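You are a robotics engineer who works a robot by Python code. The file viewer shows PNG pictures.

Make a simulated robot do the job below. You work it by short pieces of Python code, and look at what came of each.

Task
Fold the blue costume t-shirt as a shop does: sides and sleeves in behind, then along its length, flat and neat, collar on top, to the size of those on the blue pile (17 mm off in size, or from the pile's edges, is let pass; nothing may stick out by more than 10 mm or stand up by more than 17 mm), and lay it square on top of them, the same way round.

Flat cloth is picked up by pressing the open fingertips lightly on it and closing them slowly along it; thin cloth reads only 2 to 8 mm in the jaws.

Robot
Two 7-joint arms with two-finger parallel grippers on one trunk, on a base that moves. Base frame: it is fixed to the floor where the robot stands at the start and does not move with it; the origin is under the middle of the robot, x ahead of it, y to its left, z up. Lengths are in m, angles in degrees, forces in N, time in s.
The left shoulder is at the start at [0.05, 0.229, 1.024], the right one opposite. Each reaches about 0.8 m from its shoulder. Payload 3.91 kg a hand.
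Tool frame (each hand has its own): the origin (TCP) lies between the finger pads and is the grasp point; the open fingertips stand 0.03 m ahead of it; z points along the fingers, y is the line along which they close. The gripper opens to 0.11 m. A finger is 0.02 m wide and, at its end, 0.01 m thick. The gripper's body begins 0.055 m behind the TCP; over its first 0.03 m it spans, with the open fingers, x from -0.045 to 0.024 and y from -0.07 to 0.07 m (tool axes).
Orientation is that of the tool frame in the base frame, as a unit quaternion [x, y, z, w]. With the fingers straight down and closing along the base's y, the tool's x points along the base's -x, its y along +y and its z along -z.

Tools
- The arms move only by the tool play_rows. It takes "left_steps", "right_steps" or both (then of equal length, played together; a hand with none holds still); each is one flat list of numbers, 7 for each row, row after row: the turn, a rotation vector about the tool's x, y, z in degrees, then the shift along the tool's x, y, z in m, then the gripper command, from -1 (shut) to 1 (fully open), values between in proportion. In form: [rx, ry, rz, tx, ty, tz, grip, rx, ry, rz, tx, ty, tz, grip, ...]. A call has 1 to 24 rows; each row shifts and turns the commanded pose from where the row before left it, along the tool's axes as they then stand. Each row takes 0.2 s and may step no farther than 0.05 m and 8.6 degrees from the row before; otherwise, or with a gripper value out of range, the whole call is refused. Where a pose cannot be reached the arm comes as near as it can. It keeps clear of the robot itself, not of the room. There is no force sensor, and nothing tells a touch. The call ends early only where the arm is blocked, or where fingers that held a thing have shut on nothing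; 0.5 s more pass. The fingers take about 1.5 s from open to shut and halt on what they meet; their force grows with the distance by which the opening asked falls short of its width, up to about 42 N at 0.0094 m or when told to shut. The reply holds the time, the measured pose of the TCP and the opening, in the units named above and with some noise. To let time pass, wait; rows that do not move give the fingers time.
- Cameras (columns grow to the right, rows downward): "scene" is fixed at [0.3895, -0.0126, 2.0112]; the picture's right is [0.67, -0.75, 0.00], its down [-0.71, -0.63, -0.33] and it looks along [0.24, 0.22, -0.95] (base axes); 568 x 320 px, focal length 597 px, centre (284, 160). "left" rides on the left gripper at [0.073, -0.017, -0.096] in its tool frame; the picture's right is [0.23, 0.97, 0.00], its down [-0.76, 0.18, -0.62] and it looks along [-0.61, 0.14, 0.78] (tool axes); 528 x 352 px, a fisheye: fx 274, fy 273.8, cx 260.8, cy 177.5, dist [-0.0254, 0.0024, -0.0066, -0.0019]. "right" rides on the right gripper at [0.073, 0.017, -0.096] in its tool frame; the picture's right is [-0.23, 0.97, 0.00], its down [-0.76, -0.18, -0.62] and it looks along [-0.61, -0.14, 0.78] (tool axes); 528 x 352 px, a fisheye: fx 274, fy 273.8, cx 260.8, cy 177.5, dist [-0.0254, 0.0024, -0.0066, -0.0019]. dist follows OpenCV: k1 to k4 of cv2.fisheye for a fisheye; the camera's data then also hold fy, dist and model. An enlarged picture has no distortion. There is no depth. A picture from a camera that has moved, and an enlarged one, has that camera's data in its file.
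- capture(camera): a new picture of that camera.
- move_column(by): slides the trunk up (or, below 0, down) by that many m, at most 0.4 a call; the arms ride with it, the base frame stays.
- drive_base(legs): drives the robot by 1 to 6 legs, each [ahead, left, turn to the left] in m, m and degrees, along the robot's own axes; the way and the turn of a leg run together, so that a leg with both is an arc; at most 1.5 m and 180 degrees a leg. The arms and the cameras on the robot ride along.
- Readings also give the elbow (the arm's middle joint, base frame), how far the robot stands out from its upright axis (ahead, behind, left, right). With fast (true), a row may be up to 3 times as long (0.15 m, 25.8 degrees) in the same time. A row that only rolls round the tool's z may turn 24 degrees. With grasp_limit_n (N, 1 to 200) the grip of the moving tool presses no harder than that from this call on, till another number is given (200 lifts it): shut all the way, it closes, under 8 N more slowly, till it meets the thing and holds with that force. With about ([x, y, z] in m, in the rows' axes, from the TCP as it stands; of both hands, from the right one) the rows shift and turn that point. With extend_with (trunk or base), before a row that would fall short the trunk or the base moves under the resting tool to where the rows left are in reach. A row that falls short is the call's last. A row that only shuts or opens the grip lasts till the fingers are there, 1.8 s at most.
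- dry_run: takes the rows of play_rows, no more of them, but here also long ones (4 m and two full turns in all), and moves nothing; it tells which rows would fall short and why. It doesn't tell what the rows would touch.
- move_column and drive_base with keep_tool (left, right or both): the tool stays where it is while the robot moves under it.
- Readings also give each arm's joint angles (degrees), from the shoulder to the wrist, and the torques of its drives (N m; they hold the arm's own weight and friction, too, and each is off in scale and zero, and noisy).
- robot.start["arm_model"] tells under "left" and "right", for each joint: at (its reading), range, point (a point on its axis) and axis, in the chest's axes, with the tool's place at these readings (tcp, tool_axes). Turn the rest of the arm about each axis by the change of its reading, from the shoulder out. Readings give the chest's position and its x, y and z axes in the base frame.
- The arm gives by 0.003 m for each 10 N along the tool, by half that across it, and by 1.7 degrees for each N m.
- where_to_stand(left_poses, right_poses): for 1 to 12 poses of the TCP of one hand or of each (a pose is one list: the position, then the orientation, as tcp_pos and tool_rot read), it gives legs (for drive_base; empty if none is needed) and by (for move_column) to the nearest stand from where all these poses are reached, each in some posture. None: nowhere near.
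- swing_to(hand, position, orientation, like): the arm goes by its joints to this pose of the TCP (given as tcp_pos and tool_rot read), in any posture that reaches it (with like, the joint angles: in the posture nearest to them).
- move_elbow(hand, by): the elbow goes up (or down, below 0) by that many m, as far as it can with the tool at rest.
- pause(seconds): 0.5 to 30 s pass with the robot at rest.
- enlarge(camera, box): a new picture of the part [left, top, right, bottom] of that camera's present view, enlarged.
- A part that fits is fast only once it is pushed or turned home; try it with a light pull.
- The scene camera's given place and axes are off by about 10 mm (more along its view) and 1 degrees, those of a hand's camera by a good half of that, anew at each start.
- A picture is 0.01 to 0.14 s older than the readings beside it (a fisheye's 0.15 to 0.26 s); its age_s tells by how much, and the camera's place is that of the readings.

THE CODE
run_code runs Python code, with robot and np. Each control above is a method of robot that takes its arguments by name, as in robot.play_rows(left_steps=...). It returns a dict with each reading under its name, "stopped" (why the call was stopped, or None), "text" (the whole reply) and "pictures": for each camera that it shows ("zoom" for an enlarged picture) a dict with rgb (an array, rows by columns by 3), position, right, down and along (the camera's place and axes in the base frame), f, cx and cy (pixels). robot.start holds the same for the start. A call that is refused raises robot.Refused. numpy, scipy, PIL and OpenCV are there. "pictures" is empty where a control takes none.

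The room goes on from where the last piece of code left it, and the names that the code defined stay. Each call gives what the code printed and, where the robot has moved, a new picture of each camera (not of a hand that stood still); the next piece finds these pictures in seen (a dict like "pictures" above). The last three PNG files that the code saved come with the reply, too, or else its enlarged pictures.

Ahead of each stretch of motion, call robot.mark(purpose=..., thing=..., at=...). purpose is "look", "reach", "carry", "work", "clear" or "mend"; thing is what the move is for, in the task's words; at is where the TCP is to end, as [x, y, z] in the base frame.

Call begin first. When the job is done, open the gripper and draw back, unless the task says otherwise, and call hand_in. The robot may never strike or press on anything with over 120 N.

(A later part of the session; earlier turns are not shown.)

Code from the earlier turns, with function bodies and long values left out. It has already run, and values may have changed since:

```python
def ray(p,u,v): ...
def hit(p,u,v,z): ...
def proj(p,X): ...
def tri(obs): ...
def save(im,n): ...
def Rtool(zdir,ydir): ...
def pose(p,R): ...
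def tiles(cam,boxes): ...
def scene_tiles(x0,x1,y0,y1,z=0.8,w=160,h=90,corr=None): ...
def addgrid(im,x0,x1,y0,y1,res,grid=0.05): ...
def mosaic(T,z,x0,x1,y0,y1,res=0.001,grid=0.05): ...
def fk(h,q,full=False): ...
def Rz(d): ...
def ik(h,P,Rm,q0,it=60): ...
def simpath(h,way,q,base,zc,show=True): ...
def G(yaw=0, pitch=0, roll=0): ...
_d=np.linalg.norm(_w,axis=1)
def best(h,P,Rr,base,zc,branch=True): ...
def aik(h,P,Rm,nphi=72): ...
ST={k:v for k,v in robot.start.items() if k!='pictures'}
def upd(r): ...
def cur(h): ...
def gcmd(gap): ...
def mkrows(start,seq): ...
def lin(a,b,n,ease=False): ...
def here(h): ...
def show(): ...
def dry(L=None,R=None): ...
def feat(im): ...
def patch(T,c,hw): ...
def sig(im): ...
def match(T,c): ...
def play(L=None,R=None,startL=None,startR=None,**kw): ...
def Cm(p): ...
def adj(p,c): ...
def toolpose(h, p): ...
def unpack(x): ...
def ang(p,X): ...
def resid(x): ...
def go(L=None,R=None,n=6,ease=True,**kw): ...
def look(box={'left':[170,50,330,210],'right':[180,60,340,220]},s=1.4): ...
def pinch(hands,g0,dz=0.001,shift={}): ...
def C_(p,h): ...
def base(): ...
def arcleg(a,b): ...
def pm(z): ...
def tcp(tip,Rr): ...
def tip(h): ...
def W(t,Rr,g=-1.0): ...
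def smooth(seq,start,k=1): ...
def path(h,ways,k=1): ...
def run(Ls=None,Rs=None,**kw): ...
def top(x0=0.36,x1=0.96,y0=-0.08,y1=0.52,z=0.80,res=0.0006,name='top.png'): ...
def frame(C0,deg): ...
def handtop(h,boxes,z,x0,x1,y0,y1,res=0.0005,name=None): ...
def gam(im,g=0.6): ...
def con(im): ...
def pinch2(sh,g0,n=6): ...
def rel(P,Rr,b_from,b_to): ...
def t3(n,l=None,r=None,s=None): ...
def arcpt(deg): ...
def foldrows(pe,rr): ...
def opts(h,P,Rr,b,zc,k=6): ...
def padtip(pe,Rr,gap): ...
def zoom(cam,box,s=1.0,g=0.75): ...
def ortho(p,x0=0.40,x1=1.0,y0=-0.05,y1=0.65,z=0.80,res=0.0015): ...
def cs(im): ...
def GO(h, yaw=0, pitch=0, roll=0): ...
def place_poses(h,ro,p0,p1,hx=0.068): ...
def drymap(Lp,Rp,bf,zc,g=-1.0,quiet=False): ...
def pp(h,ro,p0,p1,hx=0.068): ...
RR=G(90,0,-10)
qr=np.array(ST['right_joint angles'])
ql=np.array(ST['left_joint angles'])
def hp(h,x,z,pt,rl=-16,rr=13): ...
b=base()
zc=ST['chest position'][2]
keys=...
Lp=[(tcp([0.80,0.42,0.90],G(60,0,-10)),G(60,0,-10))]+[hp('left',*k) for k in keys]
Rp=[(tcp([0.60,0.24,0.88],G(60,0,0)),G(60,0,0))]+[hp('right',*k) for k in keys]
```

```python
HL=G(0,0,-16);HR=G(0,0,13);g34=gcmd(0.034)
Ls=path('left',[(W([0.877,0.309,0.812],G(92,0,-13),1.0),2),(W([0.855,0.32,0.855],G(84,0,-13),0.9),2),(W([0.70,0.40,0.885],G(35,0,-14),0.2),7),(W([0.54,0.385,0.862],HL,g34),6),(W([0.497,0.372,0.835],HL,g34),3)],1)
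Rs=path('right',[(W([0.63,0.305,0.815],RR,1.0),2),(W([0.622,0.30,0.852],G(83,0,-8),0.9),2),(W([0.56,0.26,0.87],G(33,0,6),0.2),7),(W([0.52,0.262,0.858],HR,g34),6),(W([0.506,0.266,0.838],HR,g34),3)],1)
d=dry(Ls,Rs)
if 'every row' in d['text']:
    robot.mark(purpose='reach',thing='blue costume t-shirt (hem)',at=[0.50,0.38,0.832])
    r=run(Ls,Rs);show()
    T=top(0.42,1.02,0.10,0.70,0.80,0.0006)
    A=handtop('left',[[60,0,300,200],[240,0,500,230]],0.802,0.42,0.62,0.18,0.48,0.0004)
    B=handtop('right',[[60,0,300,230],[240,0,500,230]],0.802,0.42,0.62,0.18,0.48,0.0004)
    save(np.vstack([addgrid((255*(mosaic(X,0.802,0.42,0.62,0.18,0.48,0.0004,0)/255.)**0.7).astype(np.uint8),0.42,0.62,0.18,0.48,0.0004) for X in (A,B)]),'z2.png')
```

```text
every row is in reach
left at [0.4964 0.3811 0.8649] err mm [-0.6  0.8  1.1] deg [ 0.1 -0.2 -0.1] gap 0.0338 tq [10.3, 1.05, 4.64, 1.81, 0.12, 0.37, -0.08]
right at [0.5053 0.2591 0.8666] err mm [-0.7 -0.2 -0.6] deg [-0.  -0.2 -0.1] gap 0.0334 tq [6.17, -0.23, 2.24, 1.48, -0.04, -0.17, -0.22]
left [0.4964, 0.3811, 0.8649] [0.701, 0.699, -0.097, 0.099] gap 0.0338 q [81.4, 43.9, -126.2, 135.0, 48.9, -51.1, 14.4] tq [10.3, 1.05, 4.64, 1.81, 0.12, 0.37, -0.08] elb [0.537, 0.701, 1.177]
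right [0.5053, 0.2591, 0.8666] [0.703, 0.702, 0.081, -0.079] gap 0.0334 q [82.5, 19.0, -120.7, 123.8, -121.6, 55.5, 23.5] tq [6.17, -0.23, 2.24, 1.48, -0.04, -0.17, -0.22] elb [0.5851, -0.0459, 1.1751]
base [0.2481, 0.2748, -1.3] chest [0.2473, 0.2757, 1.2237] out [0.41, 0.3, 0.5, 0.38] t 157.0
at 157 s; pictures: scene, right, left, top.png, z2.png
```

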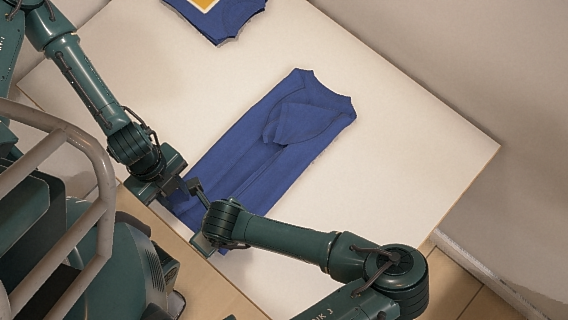

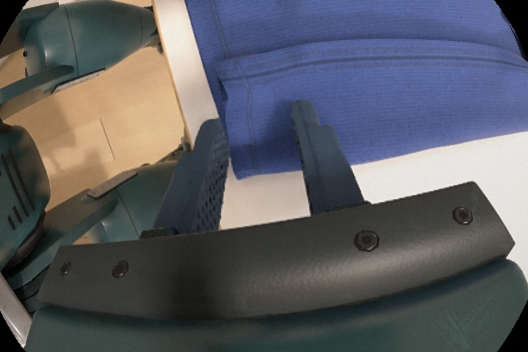

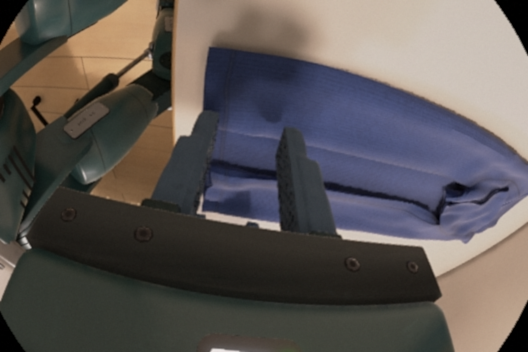

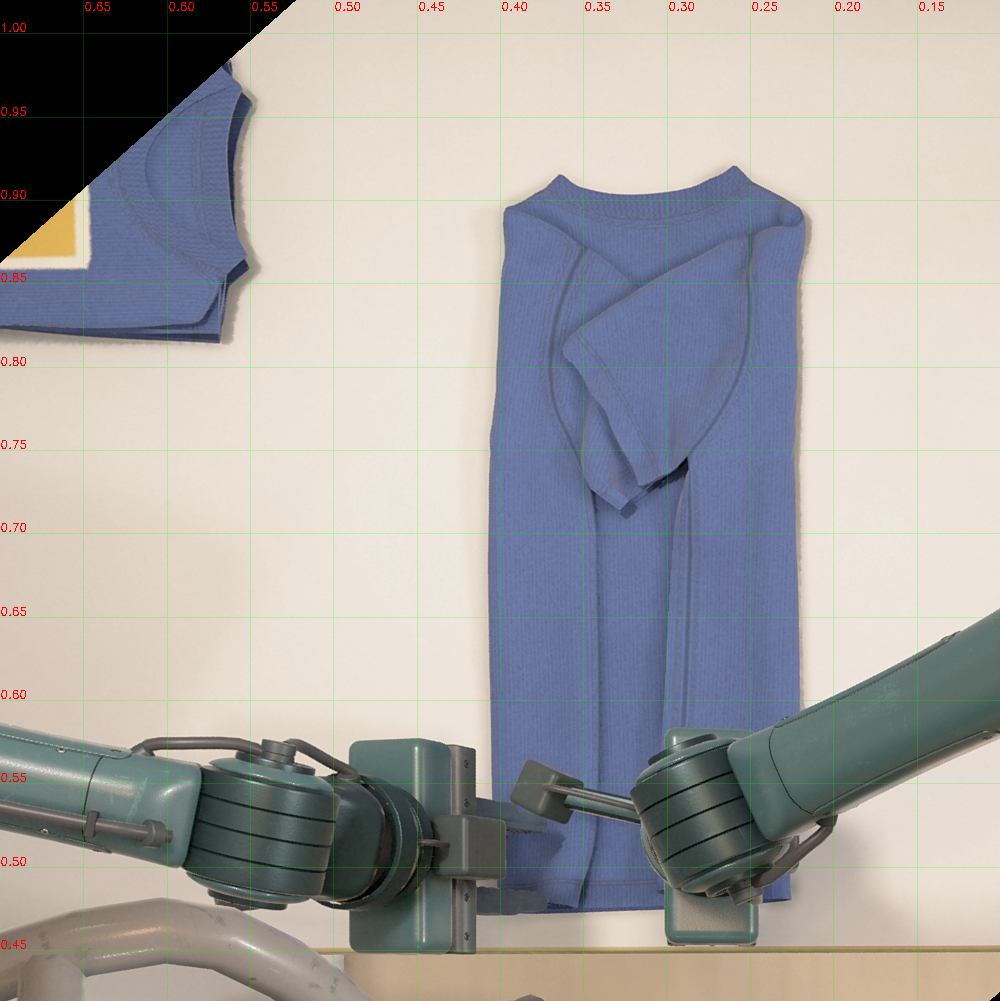

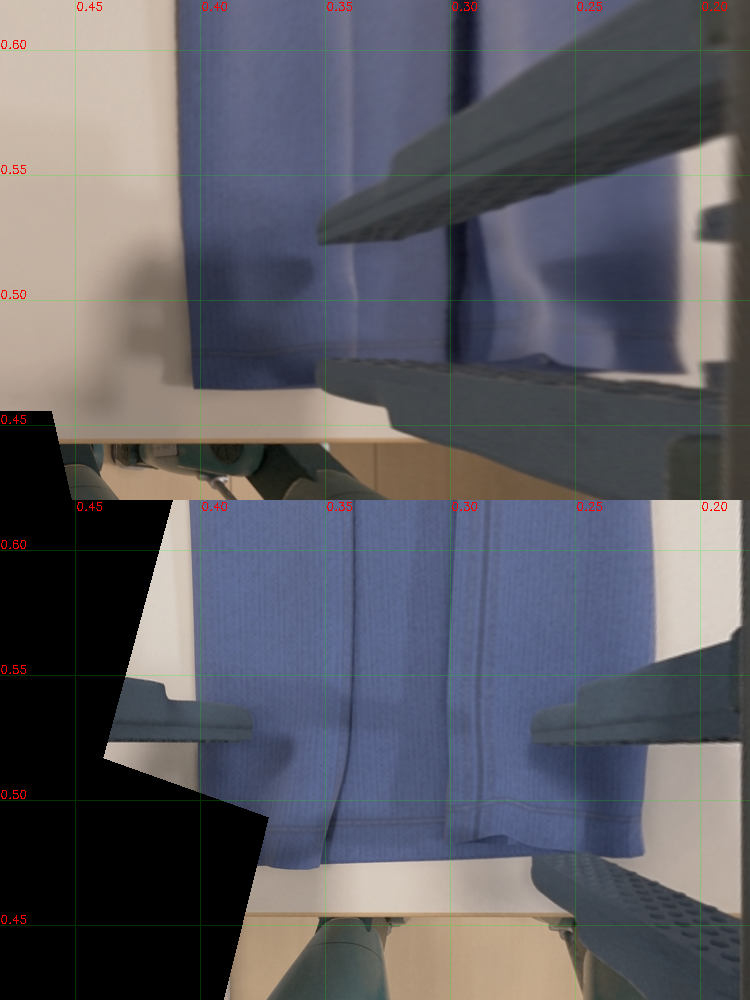

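```python
Ls=path('left',[(W([0.490,0.372,0.815],HL,g34),2),(W([0.4895,0.372,0.801],HL,g34),2)],0)
Rs=path('right',[(W([0.5065,0.268,0.818],HR,g34),2),(W([0.5065,0.268,0.8035],HR,g34),2)],0)
robot.mark(purpose='reach',thing='blue costume t-shirt (hem)',at=[0.49,0.38,0.83])
r=run(Ls,Rs)
look({'left':[170,50,330,210],'right':[180,60,340,220]},1.4)
```

```text
left at [0.4892 0.3812 0.8351] err mm [-0.3  0.9  5.3] deg [-0.1 -0.2 -0.1] gap 0.0334 tq [6.22, 1.07, 1.02, 1.19, 0.21, 0.06, -0.02]
right at [0.5061 0.2613 0.8353] err mm [-0.4  0.   2.6] deg [-0.  -0.2 -0.1] gap 0.0334 tq [5.03, 0.18, 1.04, 0.93, 0.13, -0.11, -0.24]
at 158 s; pictures: scene, right, left, look.png
```

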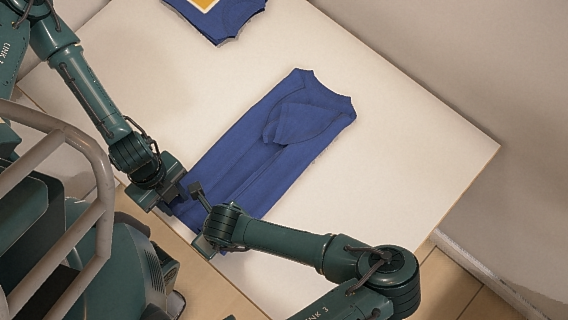

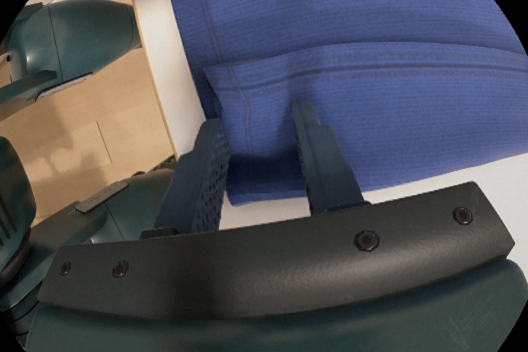

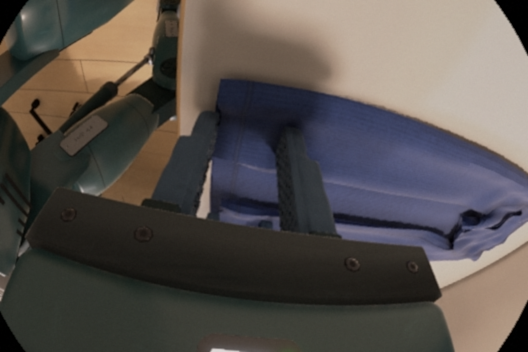

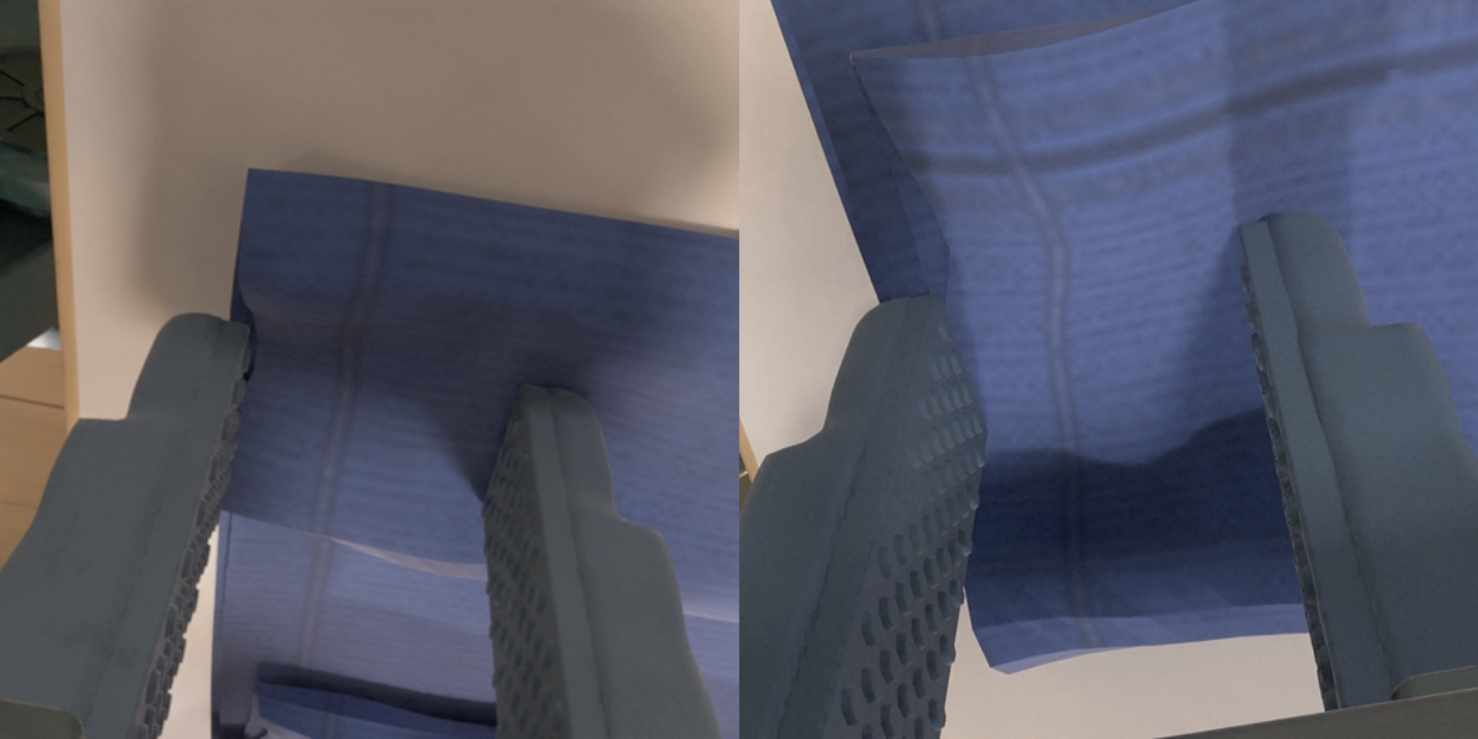

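```python
Ls=path('left',[(W([0.4895,0.372,0.817],HL,g34),1),(W([0.4965,0.372,0.819],HL,g34),1),(W([0.4965,0.372,0.810],HL,g34),1),(W([0.4965,0.372,0.803],HL,g34),1)],0)
Rs=path('right',[(W([0.5065,0.268,0.820],HR,g34),1),(W([0.514,0.268,0.822],HR,g34),1),(W([0.514,0.268,0.812],HR,g34),1),(W([0.514,0.268,0.803],HR,g34),1)],0)
robot.mark(purpose='mend',thing='blue costume t-shirt (hem)',at=[0.497,0.38,0.832])
r=run(Ls,Rs)
look({'left':[170,50,330,210],'right':[180,60,340,220]},1.4)
```

```text
left at [0.4958 0.3807 0.8353] err mm [-0.7  0.4  3.5] deg [ 0.1 -0.  -0.1] gap 0.0334 tq [7.9, 0.44, 2.83, 1.18, 0.05, 0.28, -0.01]
right at [0.5139 0.2614 0.8353] err mm [-0.1  0.1  3.1] deg [ 0.1 -0.2 -0.1] gap 0.0334 tq [4.87, -0.45, 0.7, 0.81, -0.16, -0.22, -0.22]
at 159 s; pictures: scene, right, left, look.png
```

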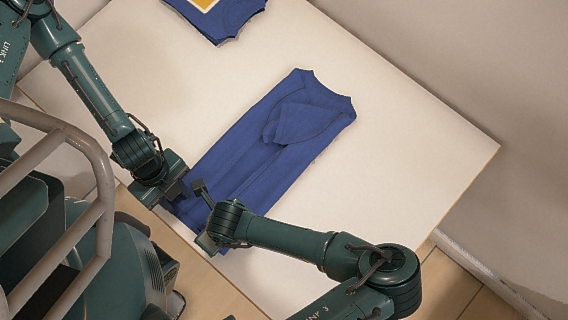

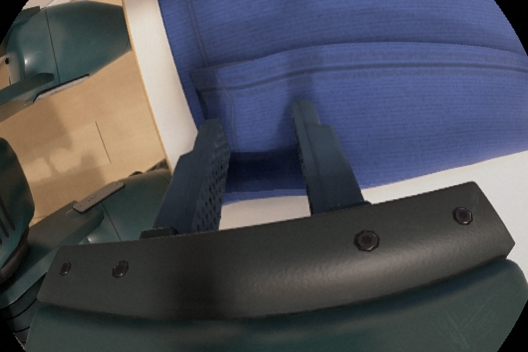

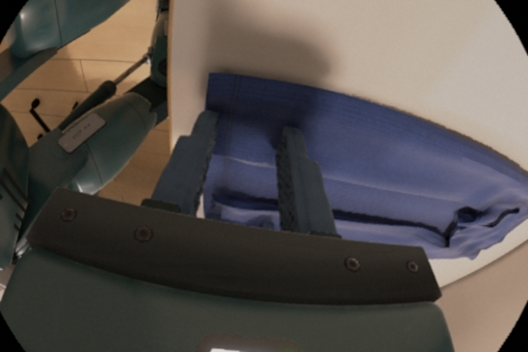

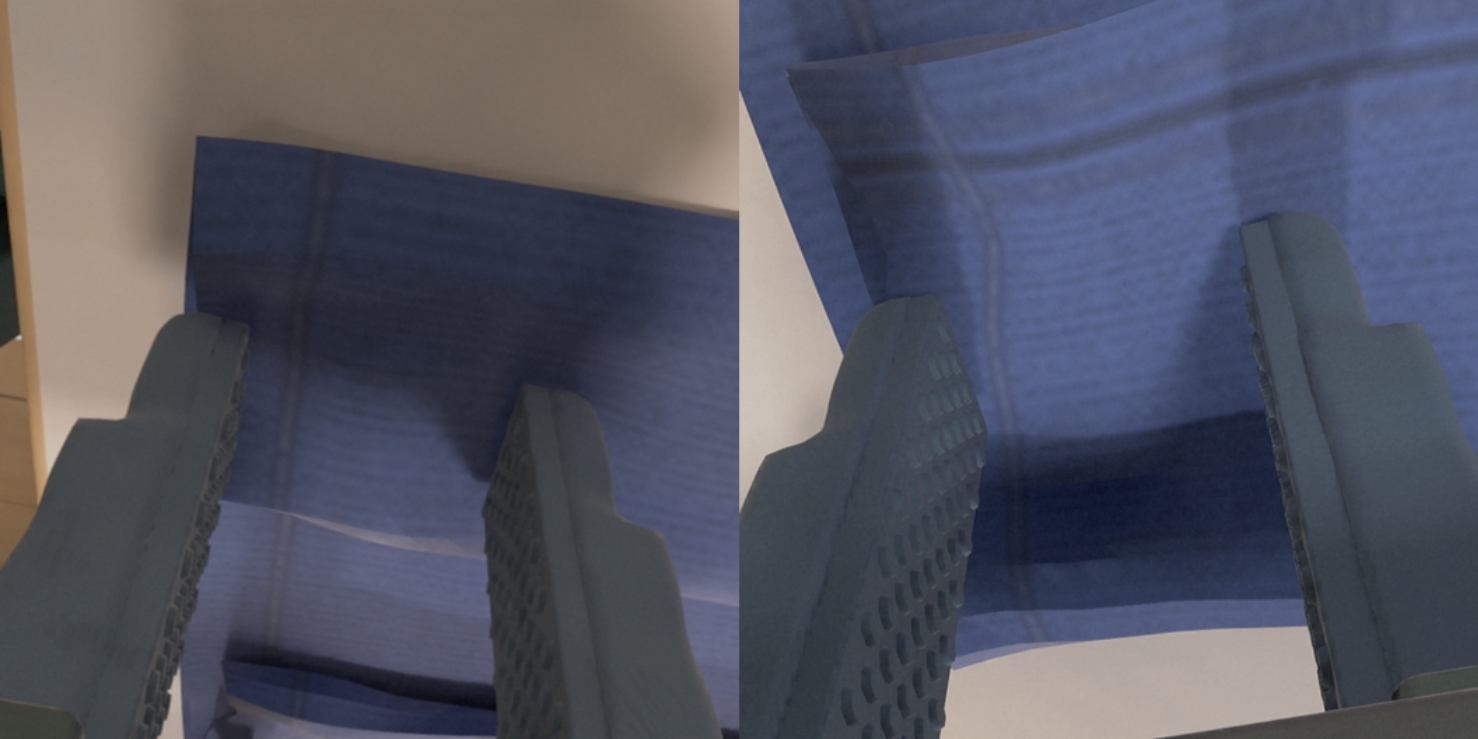

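```python
robot.mark(purpose='work',thing='blue costume t-shirt (fold along its length)',at=[0.515,0.38,0.875])
r=pinch2({'left':[0.013,0,0.0005],'right':[0.013,0,0.0005]},0.034,6)
print(tip('left'),tip('right'))
Ls=path('left',[(W([0.511,0.372,0.82],HL),2),(W([0.515,0.372,0.848],HL),2)],0)
Rs=path('right',[(W([0.5285,0.268,0.82],HR),2),(W([0.5325,0.268,0.848],HR),2)],0)
r=run(Ls,Rs)
look({'left':[130,20,400,260],'right':[130,20,400,260]},1.4)
T=top(0.42,1.02,0.10,0.70,0.80,0.0006)
```

```text
left at [0.5083 0.3808 0.8356] err mm [-1.2  0.5  3.3] deg [-0.1  0.3 -0. ] gap 0.0046 tq [10.29, 1.05, 3.05, 0.89, 0.03, -0.21, -0.11]
right at [0.5254 0.2622 0.8354] err mm [-1.6  0.9  2.7] deg [ 0.3 -0.   0.2] gap 0.0046 tq [6.3, 1.46, 0.89, 0.08, -0.4, 0.2, -0.22]
[0.50813193 0.37248076 0.80677706] [0.52538525 0.26910939 0.8062065 ]
left at [0.5145 0.381  0.8776] err mm [-0.5  0.7  0.8] deg [ 0.2  0.3 -0.1] gap 0.0046 tq [11.16, 0.91, 5.2, 1.77, 0.14, 0.37, -0.1]
right at [0.5322 0.2609 0.8762] err mm [-0.3 -0.4 -1. ] deg [ 0.1 -0.1  0.2] gap 0.0042 tq [6.55, 0.21, 3.1, 1.31, 0.1, -0.27, -0.26]
at 163 s; pictures: scene, right, left, look.png, top.png
```

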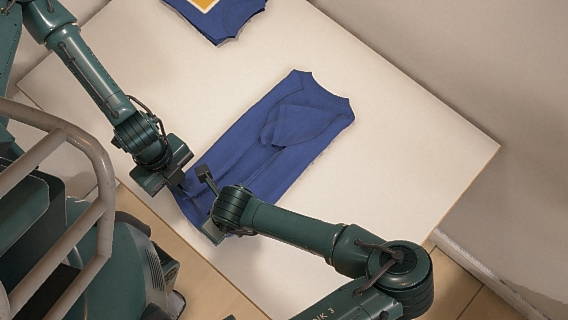

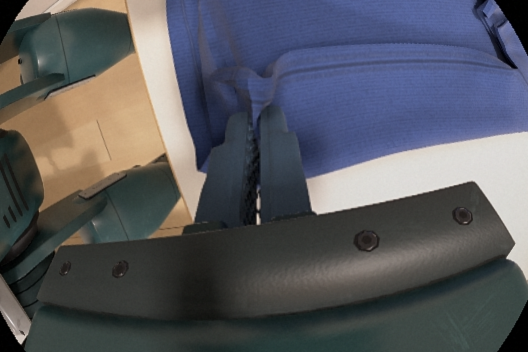

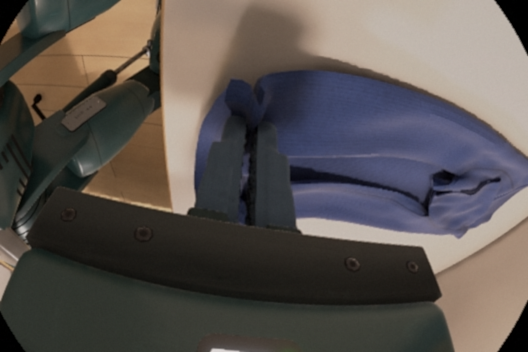

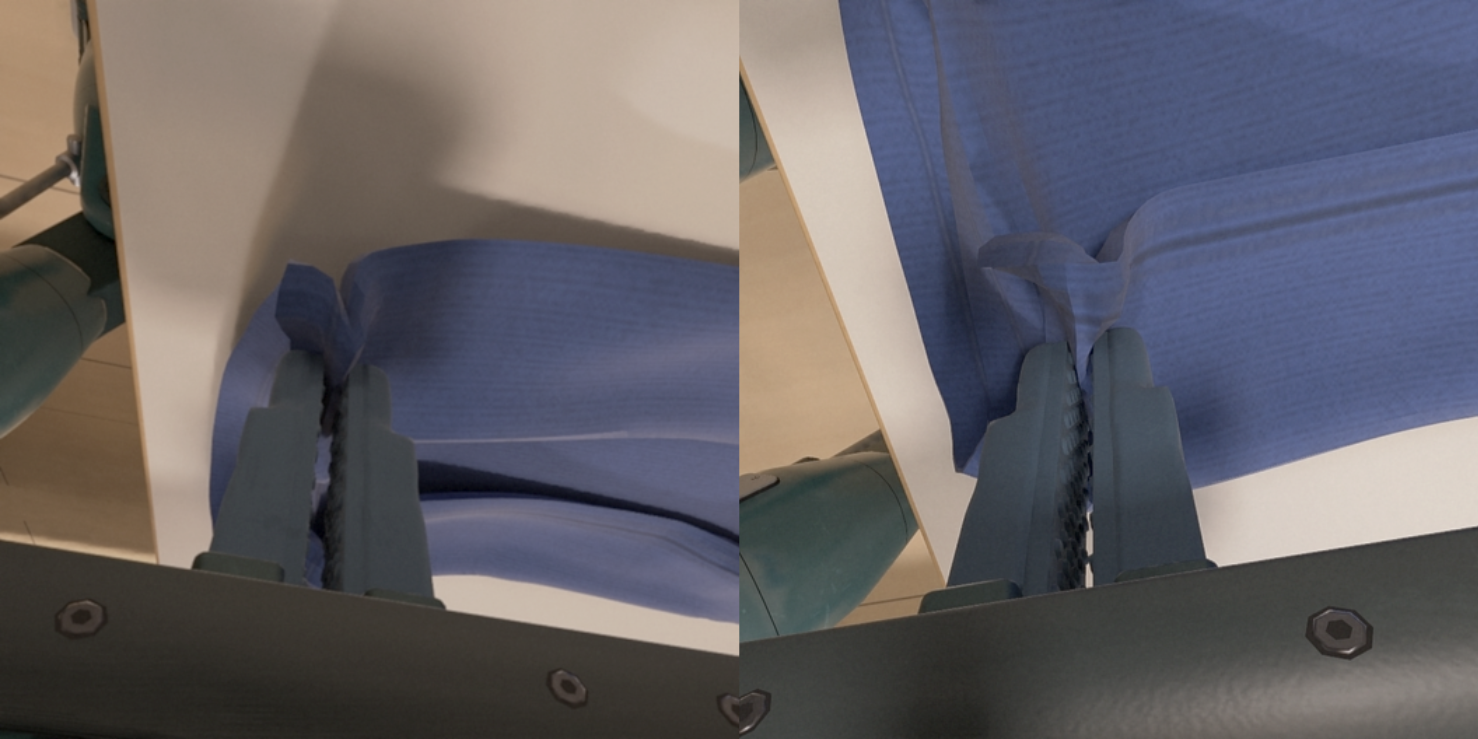

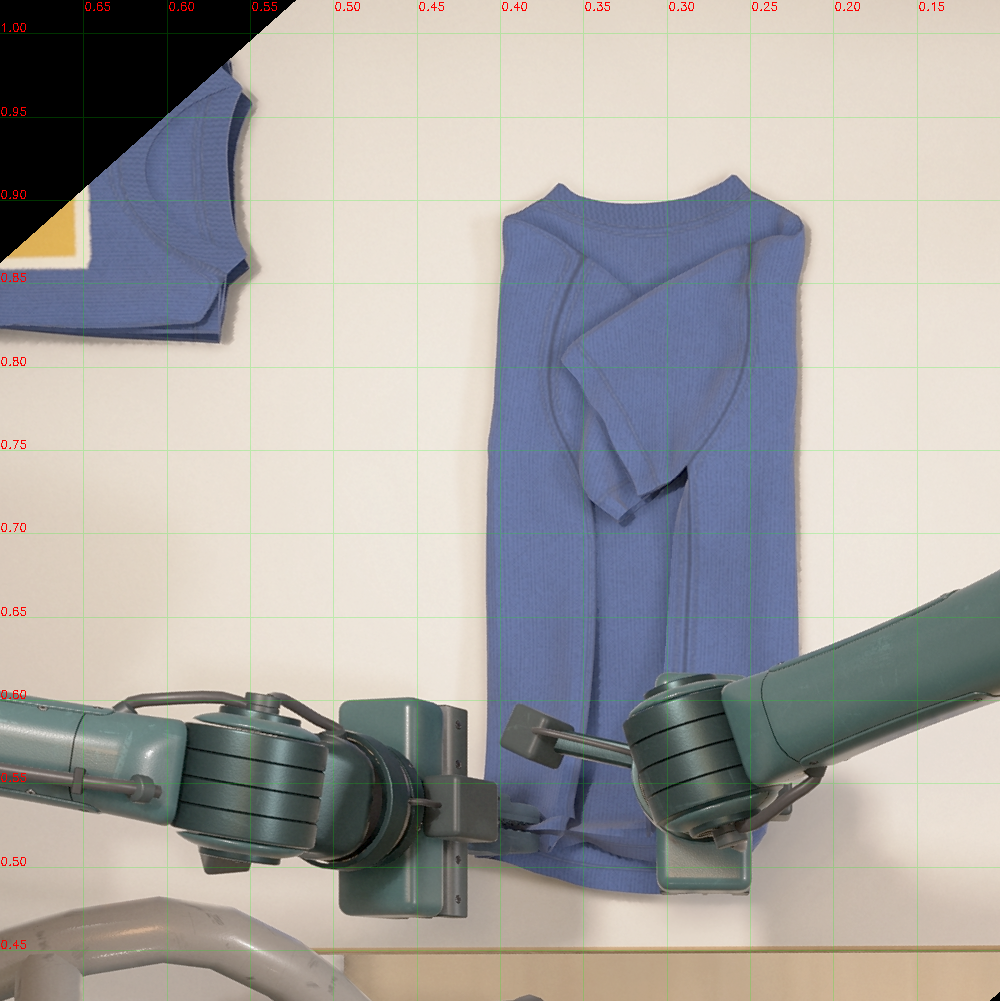

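```python
p1,i1=zoom('right',[170,20,330,200],1.6,0.6)
p2,i2=zoom('left',[180,60,300,180],1.6,0.6)
p3,i3=zoom('scene',[160,165,260,250],1.8,0.6)
save(i1,'z1.png');save(i2,'z2.png');save(i3,'z3.png')
```

```text
at 163 s; pictures: z1.png, z2.png, z3.png
```

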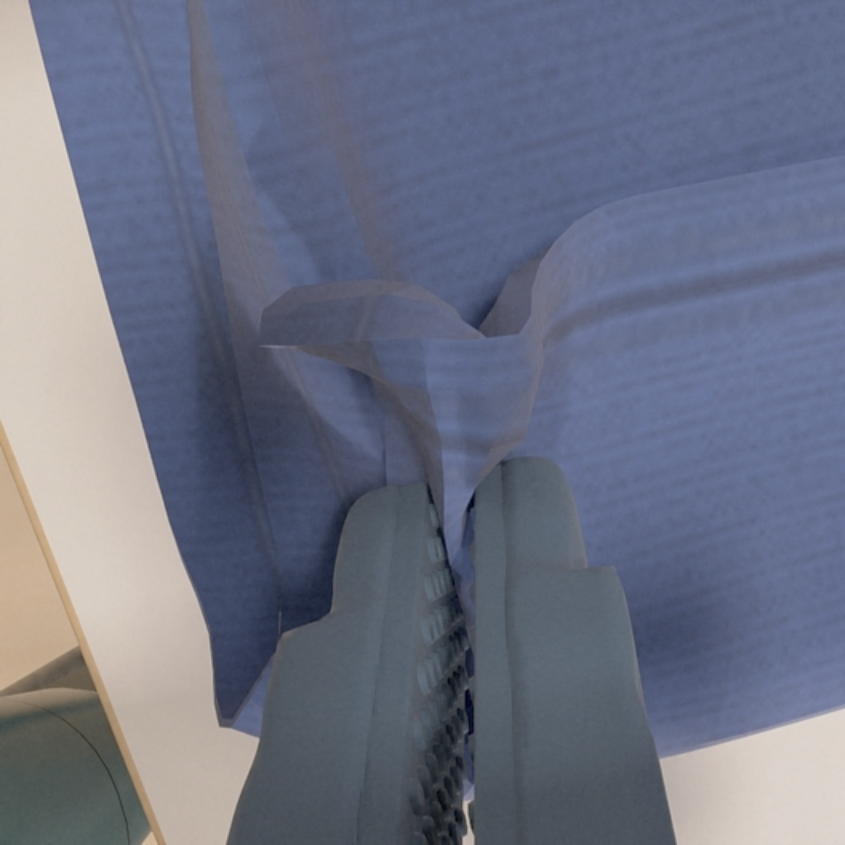

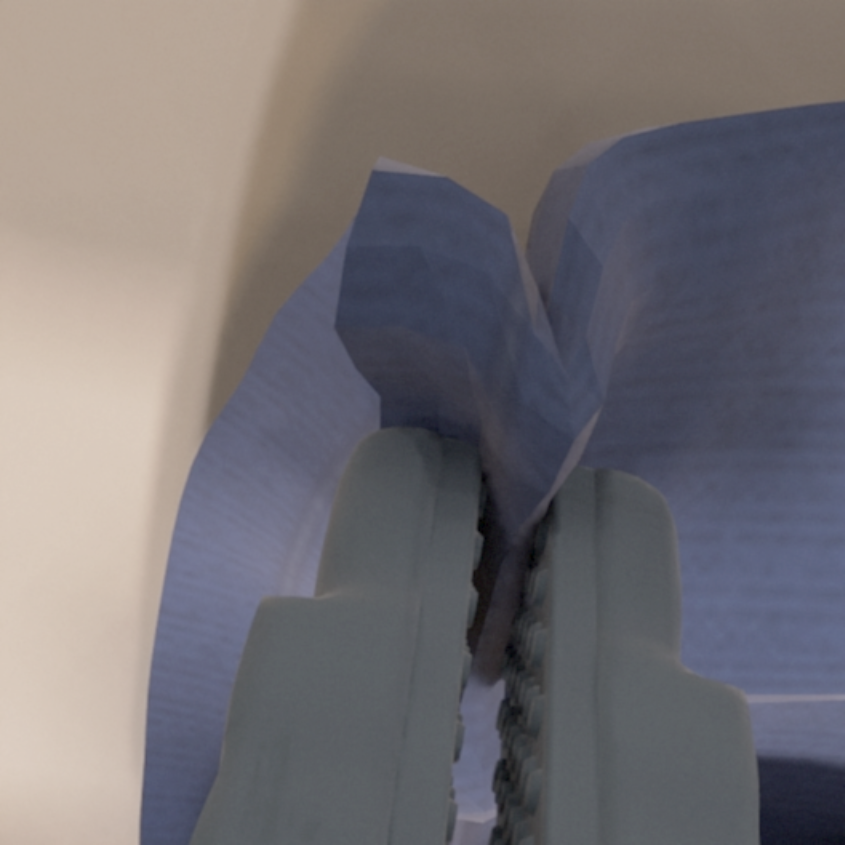

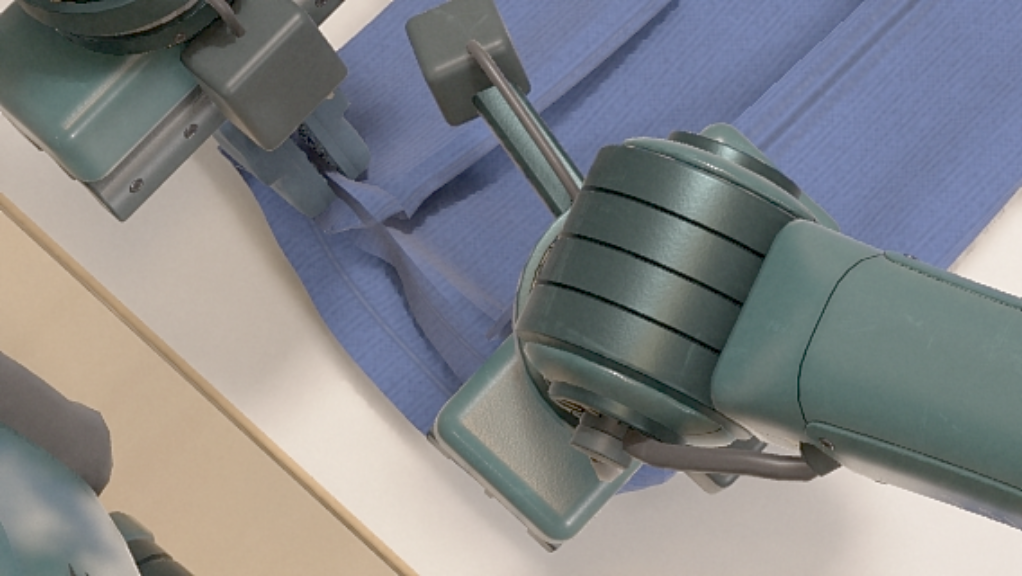

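```python
def two(keys,dl=(0,0,0),dr=(0,0,0),k=1,g=-1.0,yl=0.372,yr=0.268,rl=-16,rr=13):
    Ls=path('left',[(W(np.array([x,yl,z])+dl,G(0,pt,rl),g),n) for x,z,pt,n in keys],k)
    Rs=path('right',[(W(np.array([x,yr,z])+dr,G(0,pt,rr),g),n) for x,z,pt,n in keys],k)
    return Ls,Rs
# true x = told +0.006 (left), -0.004 (right); the right grip is 7 mm further into the cloth
Ls,Rs=two([(0.525,0.90,-2,3),(0.54,0.955,-5,3),(0.565,0.975,-6,2),(0.60,0.976,-8,2)],dl=(-0.006,0.001,0),dr=(0.006,-0.001,-0.006))
d=dry(Ls,Rs)
if 'every row' in d['text']:
    robot.mark(purpose='work',thing='blue costume t-shirt (fold along its length)',at=[0.60,0.38,1.005])
    r=run(Ls,Rs);show()
    T=top(0.42,1.02,0.10,0.70,0.80,0.0006)
```

```text
every row is in reach
left at [0.5985 0.3815 1.0052] err mm [0.5 0.2 0.6] deg [ 0.  -0.3 -0.2] gap 0.0046 tq [12.75, -0.28, 6.55, -0.13, 0.31, 0.28, -0.05]
right at [0.6091 0.2598 0.9979] err mm [-1.  -0.5 -1. ] deg [-0.1 -0.2  0.2] gap 0.0042 tq [7.99, 0.0, 3.48, 0.31, 0.28, -0.27, -0.17]
left [0.5985, 0.3815, 1.0052] [0.693, 0.704, -0.145, 0.051] gap 0.0046 q [103.4, 45.9, -113.2, 122.2, 103.8, -60.5, -18.6] tq [12.75, -0.28, 6.55, -0.13, 0.31, 0.28, -0.05] elb [0.5319, 0.7081, 1.2701]
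right [0.6091, 0.2598, 0.9979] [0.705, 0.697, 0.031, -0.127] gap 0.0042 q [96.8, 24.0, -105.5, 109.4, -78.1, 64.2, -9.7] tq [7.99, 0.0, 3.48, 0.31, 0.28, -0.27, -0.17] elb [0.5789, -0.0692, 1.254]
base [0.2481, 0.2748, -1.3] chest [0.2472, 0.2755, 1.2246] out [0.43, 0.3, 0.51, 0.4] t 165.1
at 165 s; pictures: scene, right, left, top.png
```

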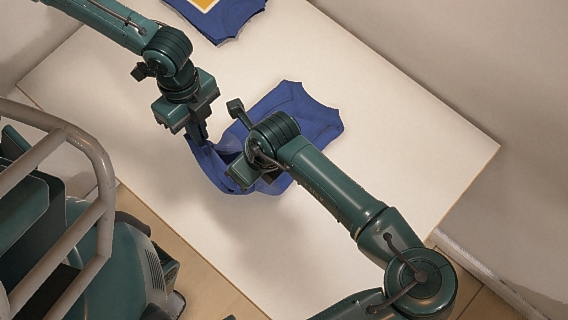

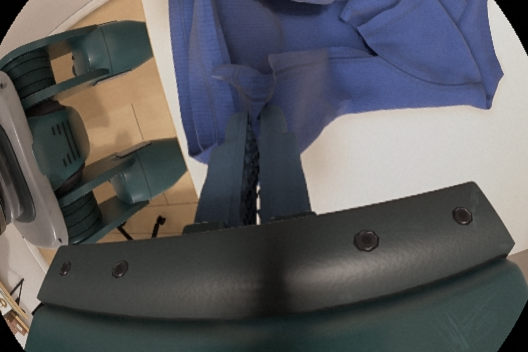

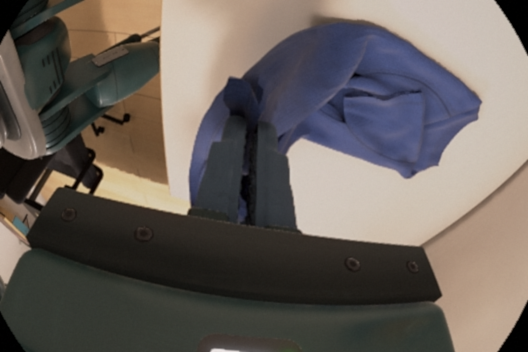

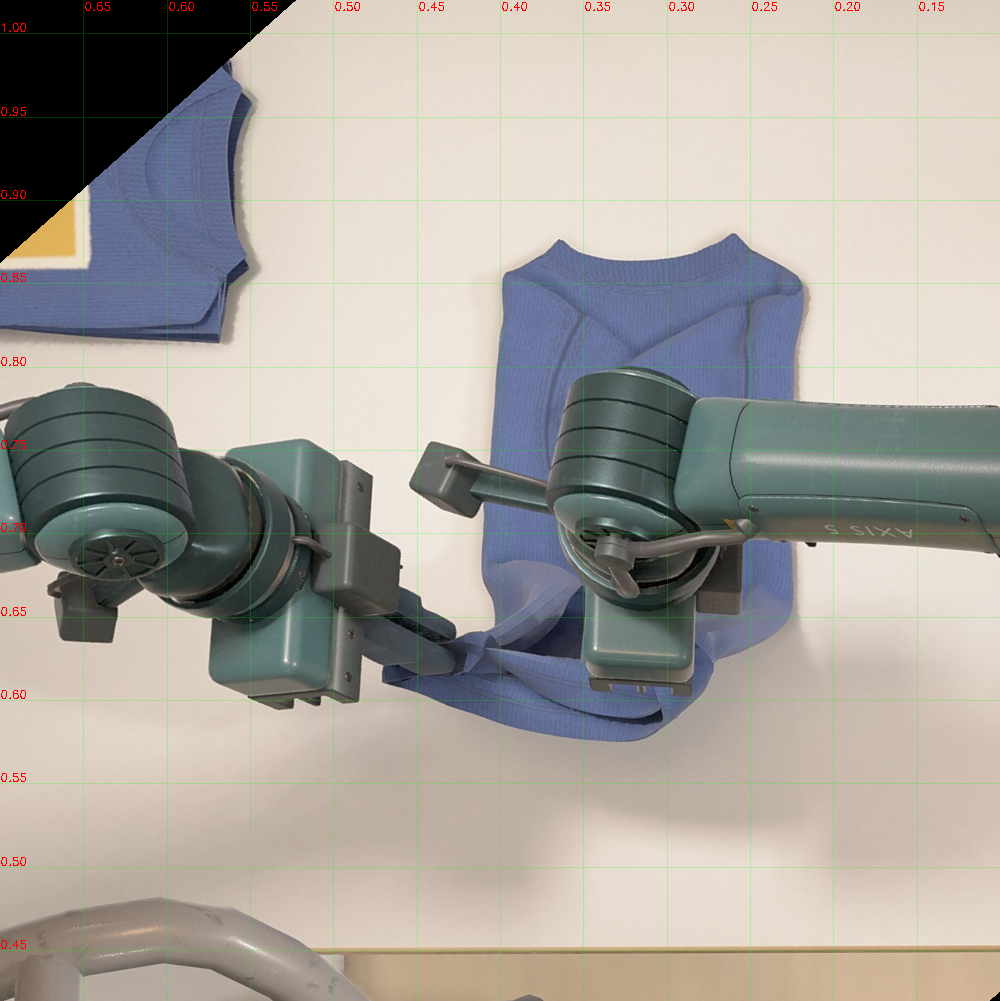

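```python
p1,i1=zoom('right',[150,0,400,200],1.8,0.6)
p2,i2=zoom('left',[170,0,420,220],1.8,0.6)
p3,i3=zoom('scene',[175,115,305,205],1.8,0.6)
save(i1,'z1.png');save(i2,'z2.png');save(i3,'z3.png')
```

```text
at 165 s; pictures: z1.png, z2.png, z3.png
```

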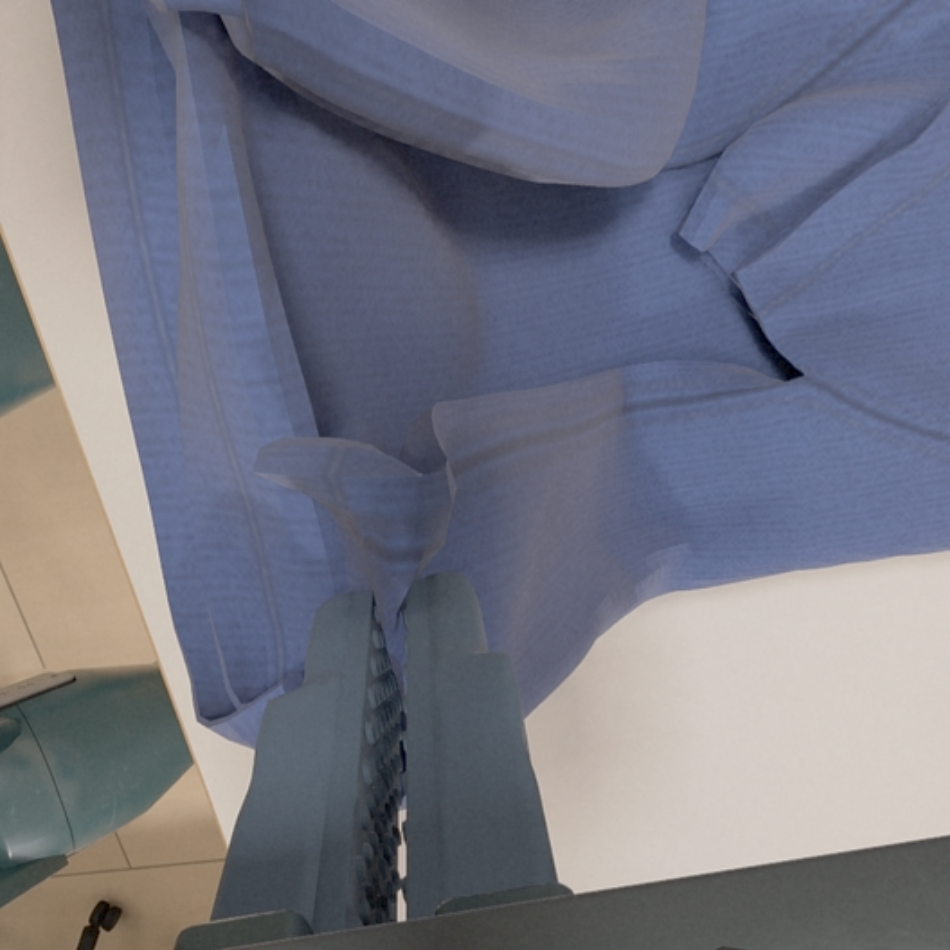

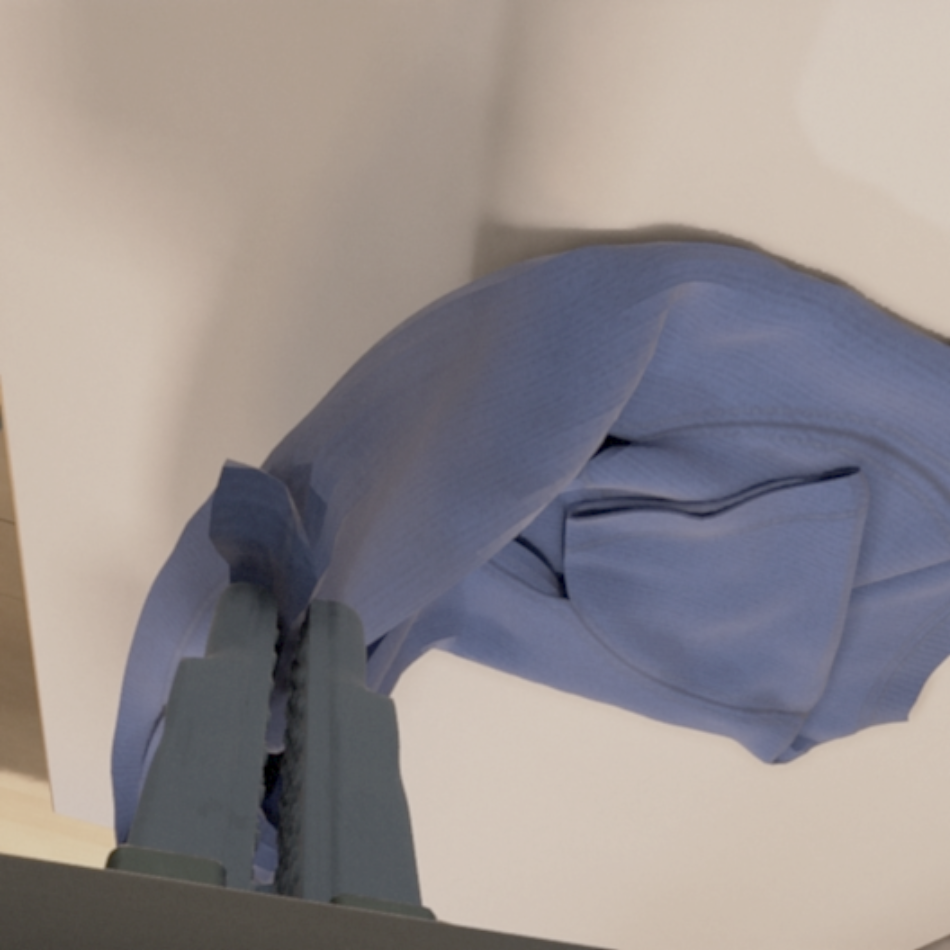

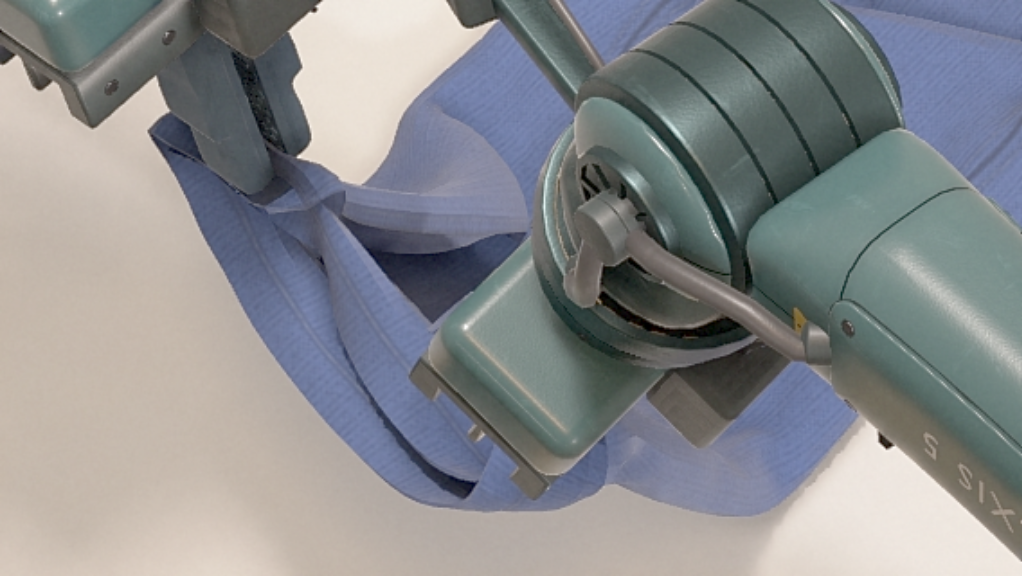

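```python
robot.mark(purpose='work',thing='blue costume t-shirt (fold along its length)',at=[0.80,0.38,0.86])
r=upd(robot.drive_base(legs=[[0.04,0,0]]));CMD={};show()
print(tip('left'),tip('right'))
Ls,Rs=two([(0.69,0.968,-11,3),(0.735,0.942,-13,3),(0.768,0.905,-14,3)],dl=(-0.006,0,0),dr=(0.0,0,-0.005))
d=dry(Ls,Rs)
if 'every row' in d['text']:
    r=run(Ls,Rs);show()
    T=top(0.42,1.02,0.10,0.70,0.80,0.0006)
```

```text
left [0.6379, 0.3812, 1.0047] [0.692, 0.705, -0.148, 0.048] gap 0.0046 q [103.4, 45.9, -113.2, 122.0, 104.2, -60.7, -18.8] tq [12.45, -0.1, 6.97, -0.29, 0.34, 0.12, -0.07] elb [0.571, 0.707, 1.2702]
right [0.6494, 0.2589, 0.9977] [0.706, 0.696, 0.032, -0.127] gap 0.0042 q [96.9, 24.0, -105.6, 109.5, -78.2, 64.2, -9.6] tq [8.31, 0.48, 3.94, -0.46, 0.41, -0.11, -0.23] elb [0.619, -0.0699, 1.2539]
base [0.2878, 0.2741, -1.3] chest [0.2881, 0.2745, 1.2246] out [0.43, 0.3, 0.51, 0.4] t 166.7
[0.63378584 0.37294744 0.97615234] [0.64545202 0.26561601 0.96872917]
every row is in reach
left at [0.7688 0.3807 0.933 ] err mm [-0.2  0.4  0. ] deg [-0.1 -0.1 -0.3] gap 0.0042 tq [17.98, 0.83, 6.84, -0.13, 0.29, 0.1, 0.05]
right at [0.7738 0.2618 0.9281] err mm [-1.3  0.5 -0.3] deg [ 0.2 -0.2  0.2] gap 0.0042 tq [10.61, 0.38, 3.66, 0.16, 0.47, -0.15, -0.17]
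left [0.7688, 0.3807, 0.933] [0.685, 0.705, -0.183, 0.013] gap 0.0042 q [88.8, 31.1, -109.5, 81.2, 114.7, -67.4, -45.4] tq [17.98, 0.83, 6.84, -0.13, 0.29, 0.1, 0.05] elb [0.6211, 0.6399, 1.2119]
right [0.7738, 0.2618, 0.9281] [0.705, 0.689, -0.004, -0.165] gap 0.0042 q [84.2, 11.8, -103.4, 67.4, -70.0, 72.3, -39.4] tq [10.61, 0.38, 3.66, 0.16, 0.47, -0.15, -0.17] elb [0.6361, -0.0071, 1.1891]
base [0.288, 0.2741, -1.3] chest [0.2869, 0.2748, 1.2242] out [0.59, 0.3, 0.44, 0.34] t 169.3
at 169 s; pictures: scene, right, left, top.png
```

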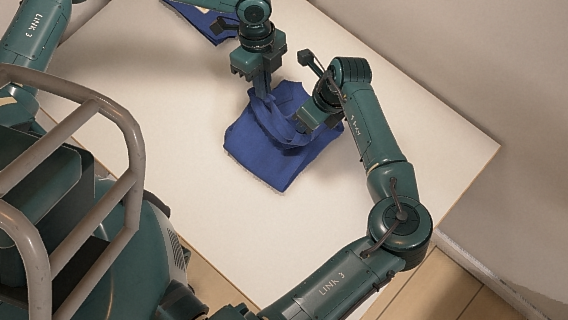

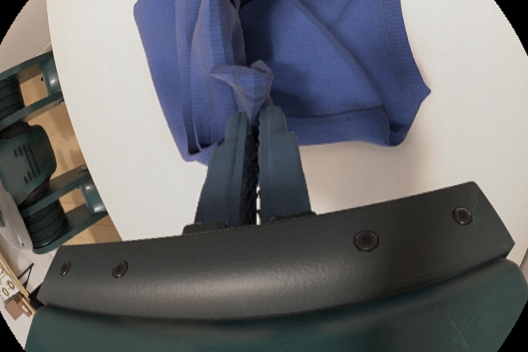

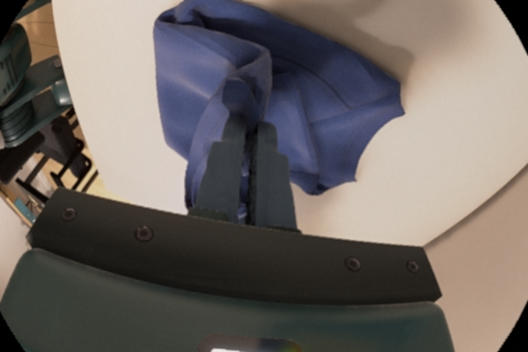

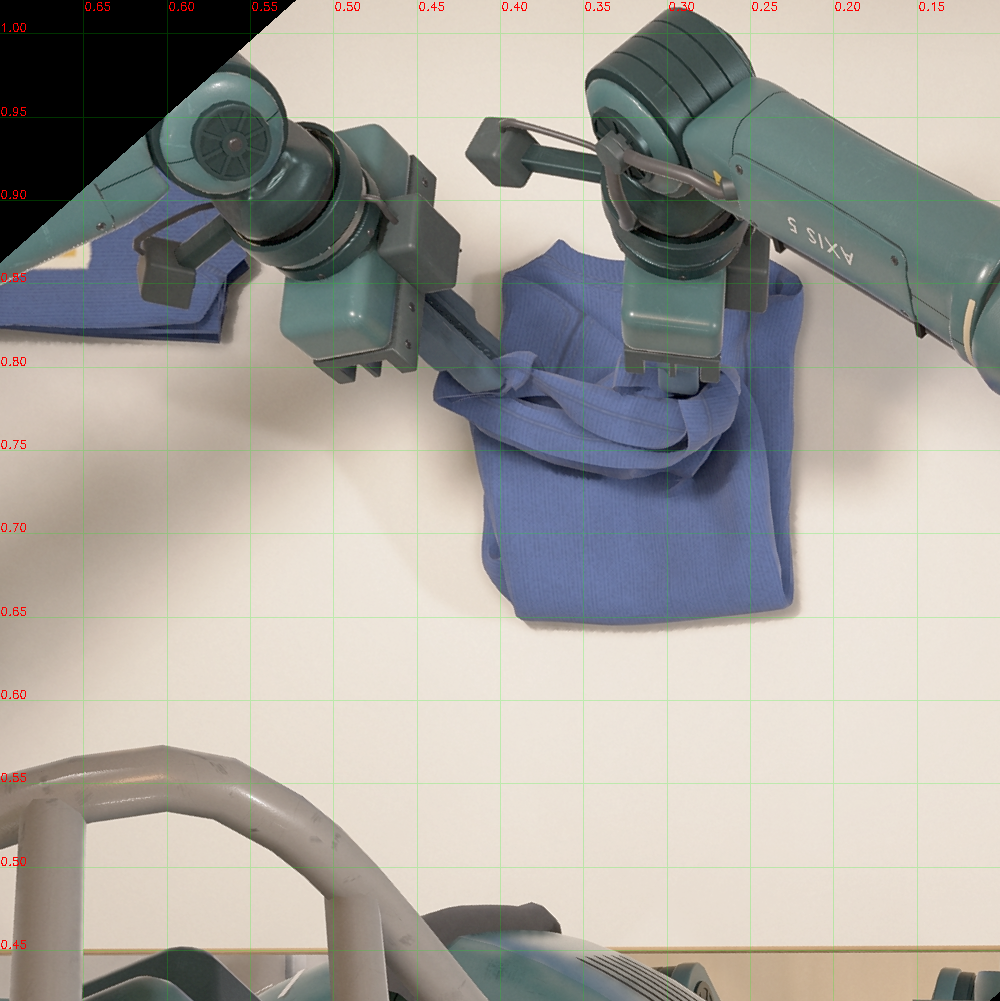

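```python
p1,i1=zoom('right',[120,0,440,190],1.8,0.6)
p2,i2=zoom('left',[140,0,410,200],1.8,0.6)
p3,i3=zoom('scene',[210,80,350,200],2.2,0.6)
save(i1,'z1.png');save(i2,'z2.png');save(i3,'z3.png')
```

```text
at 169 s; pictures: z1.png, z2.png, z3.png
```

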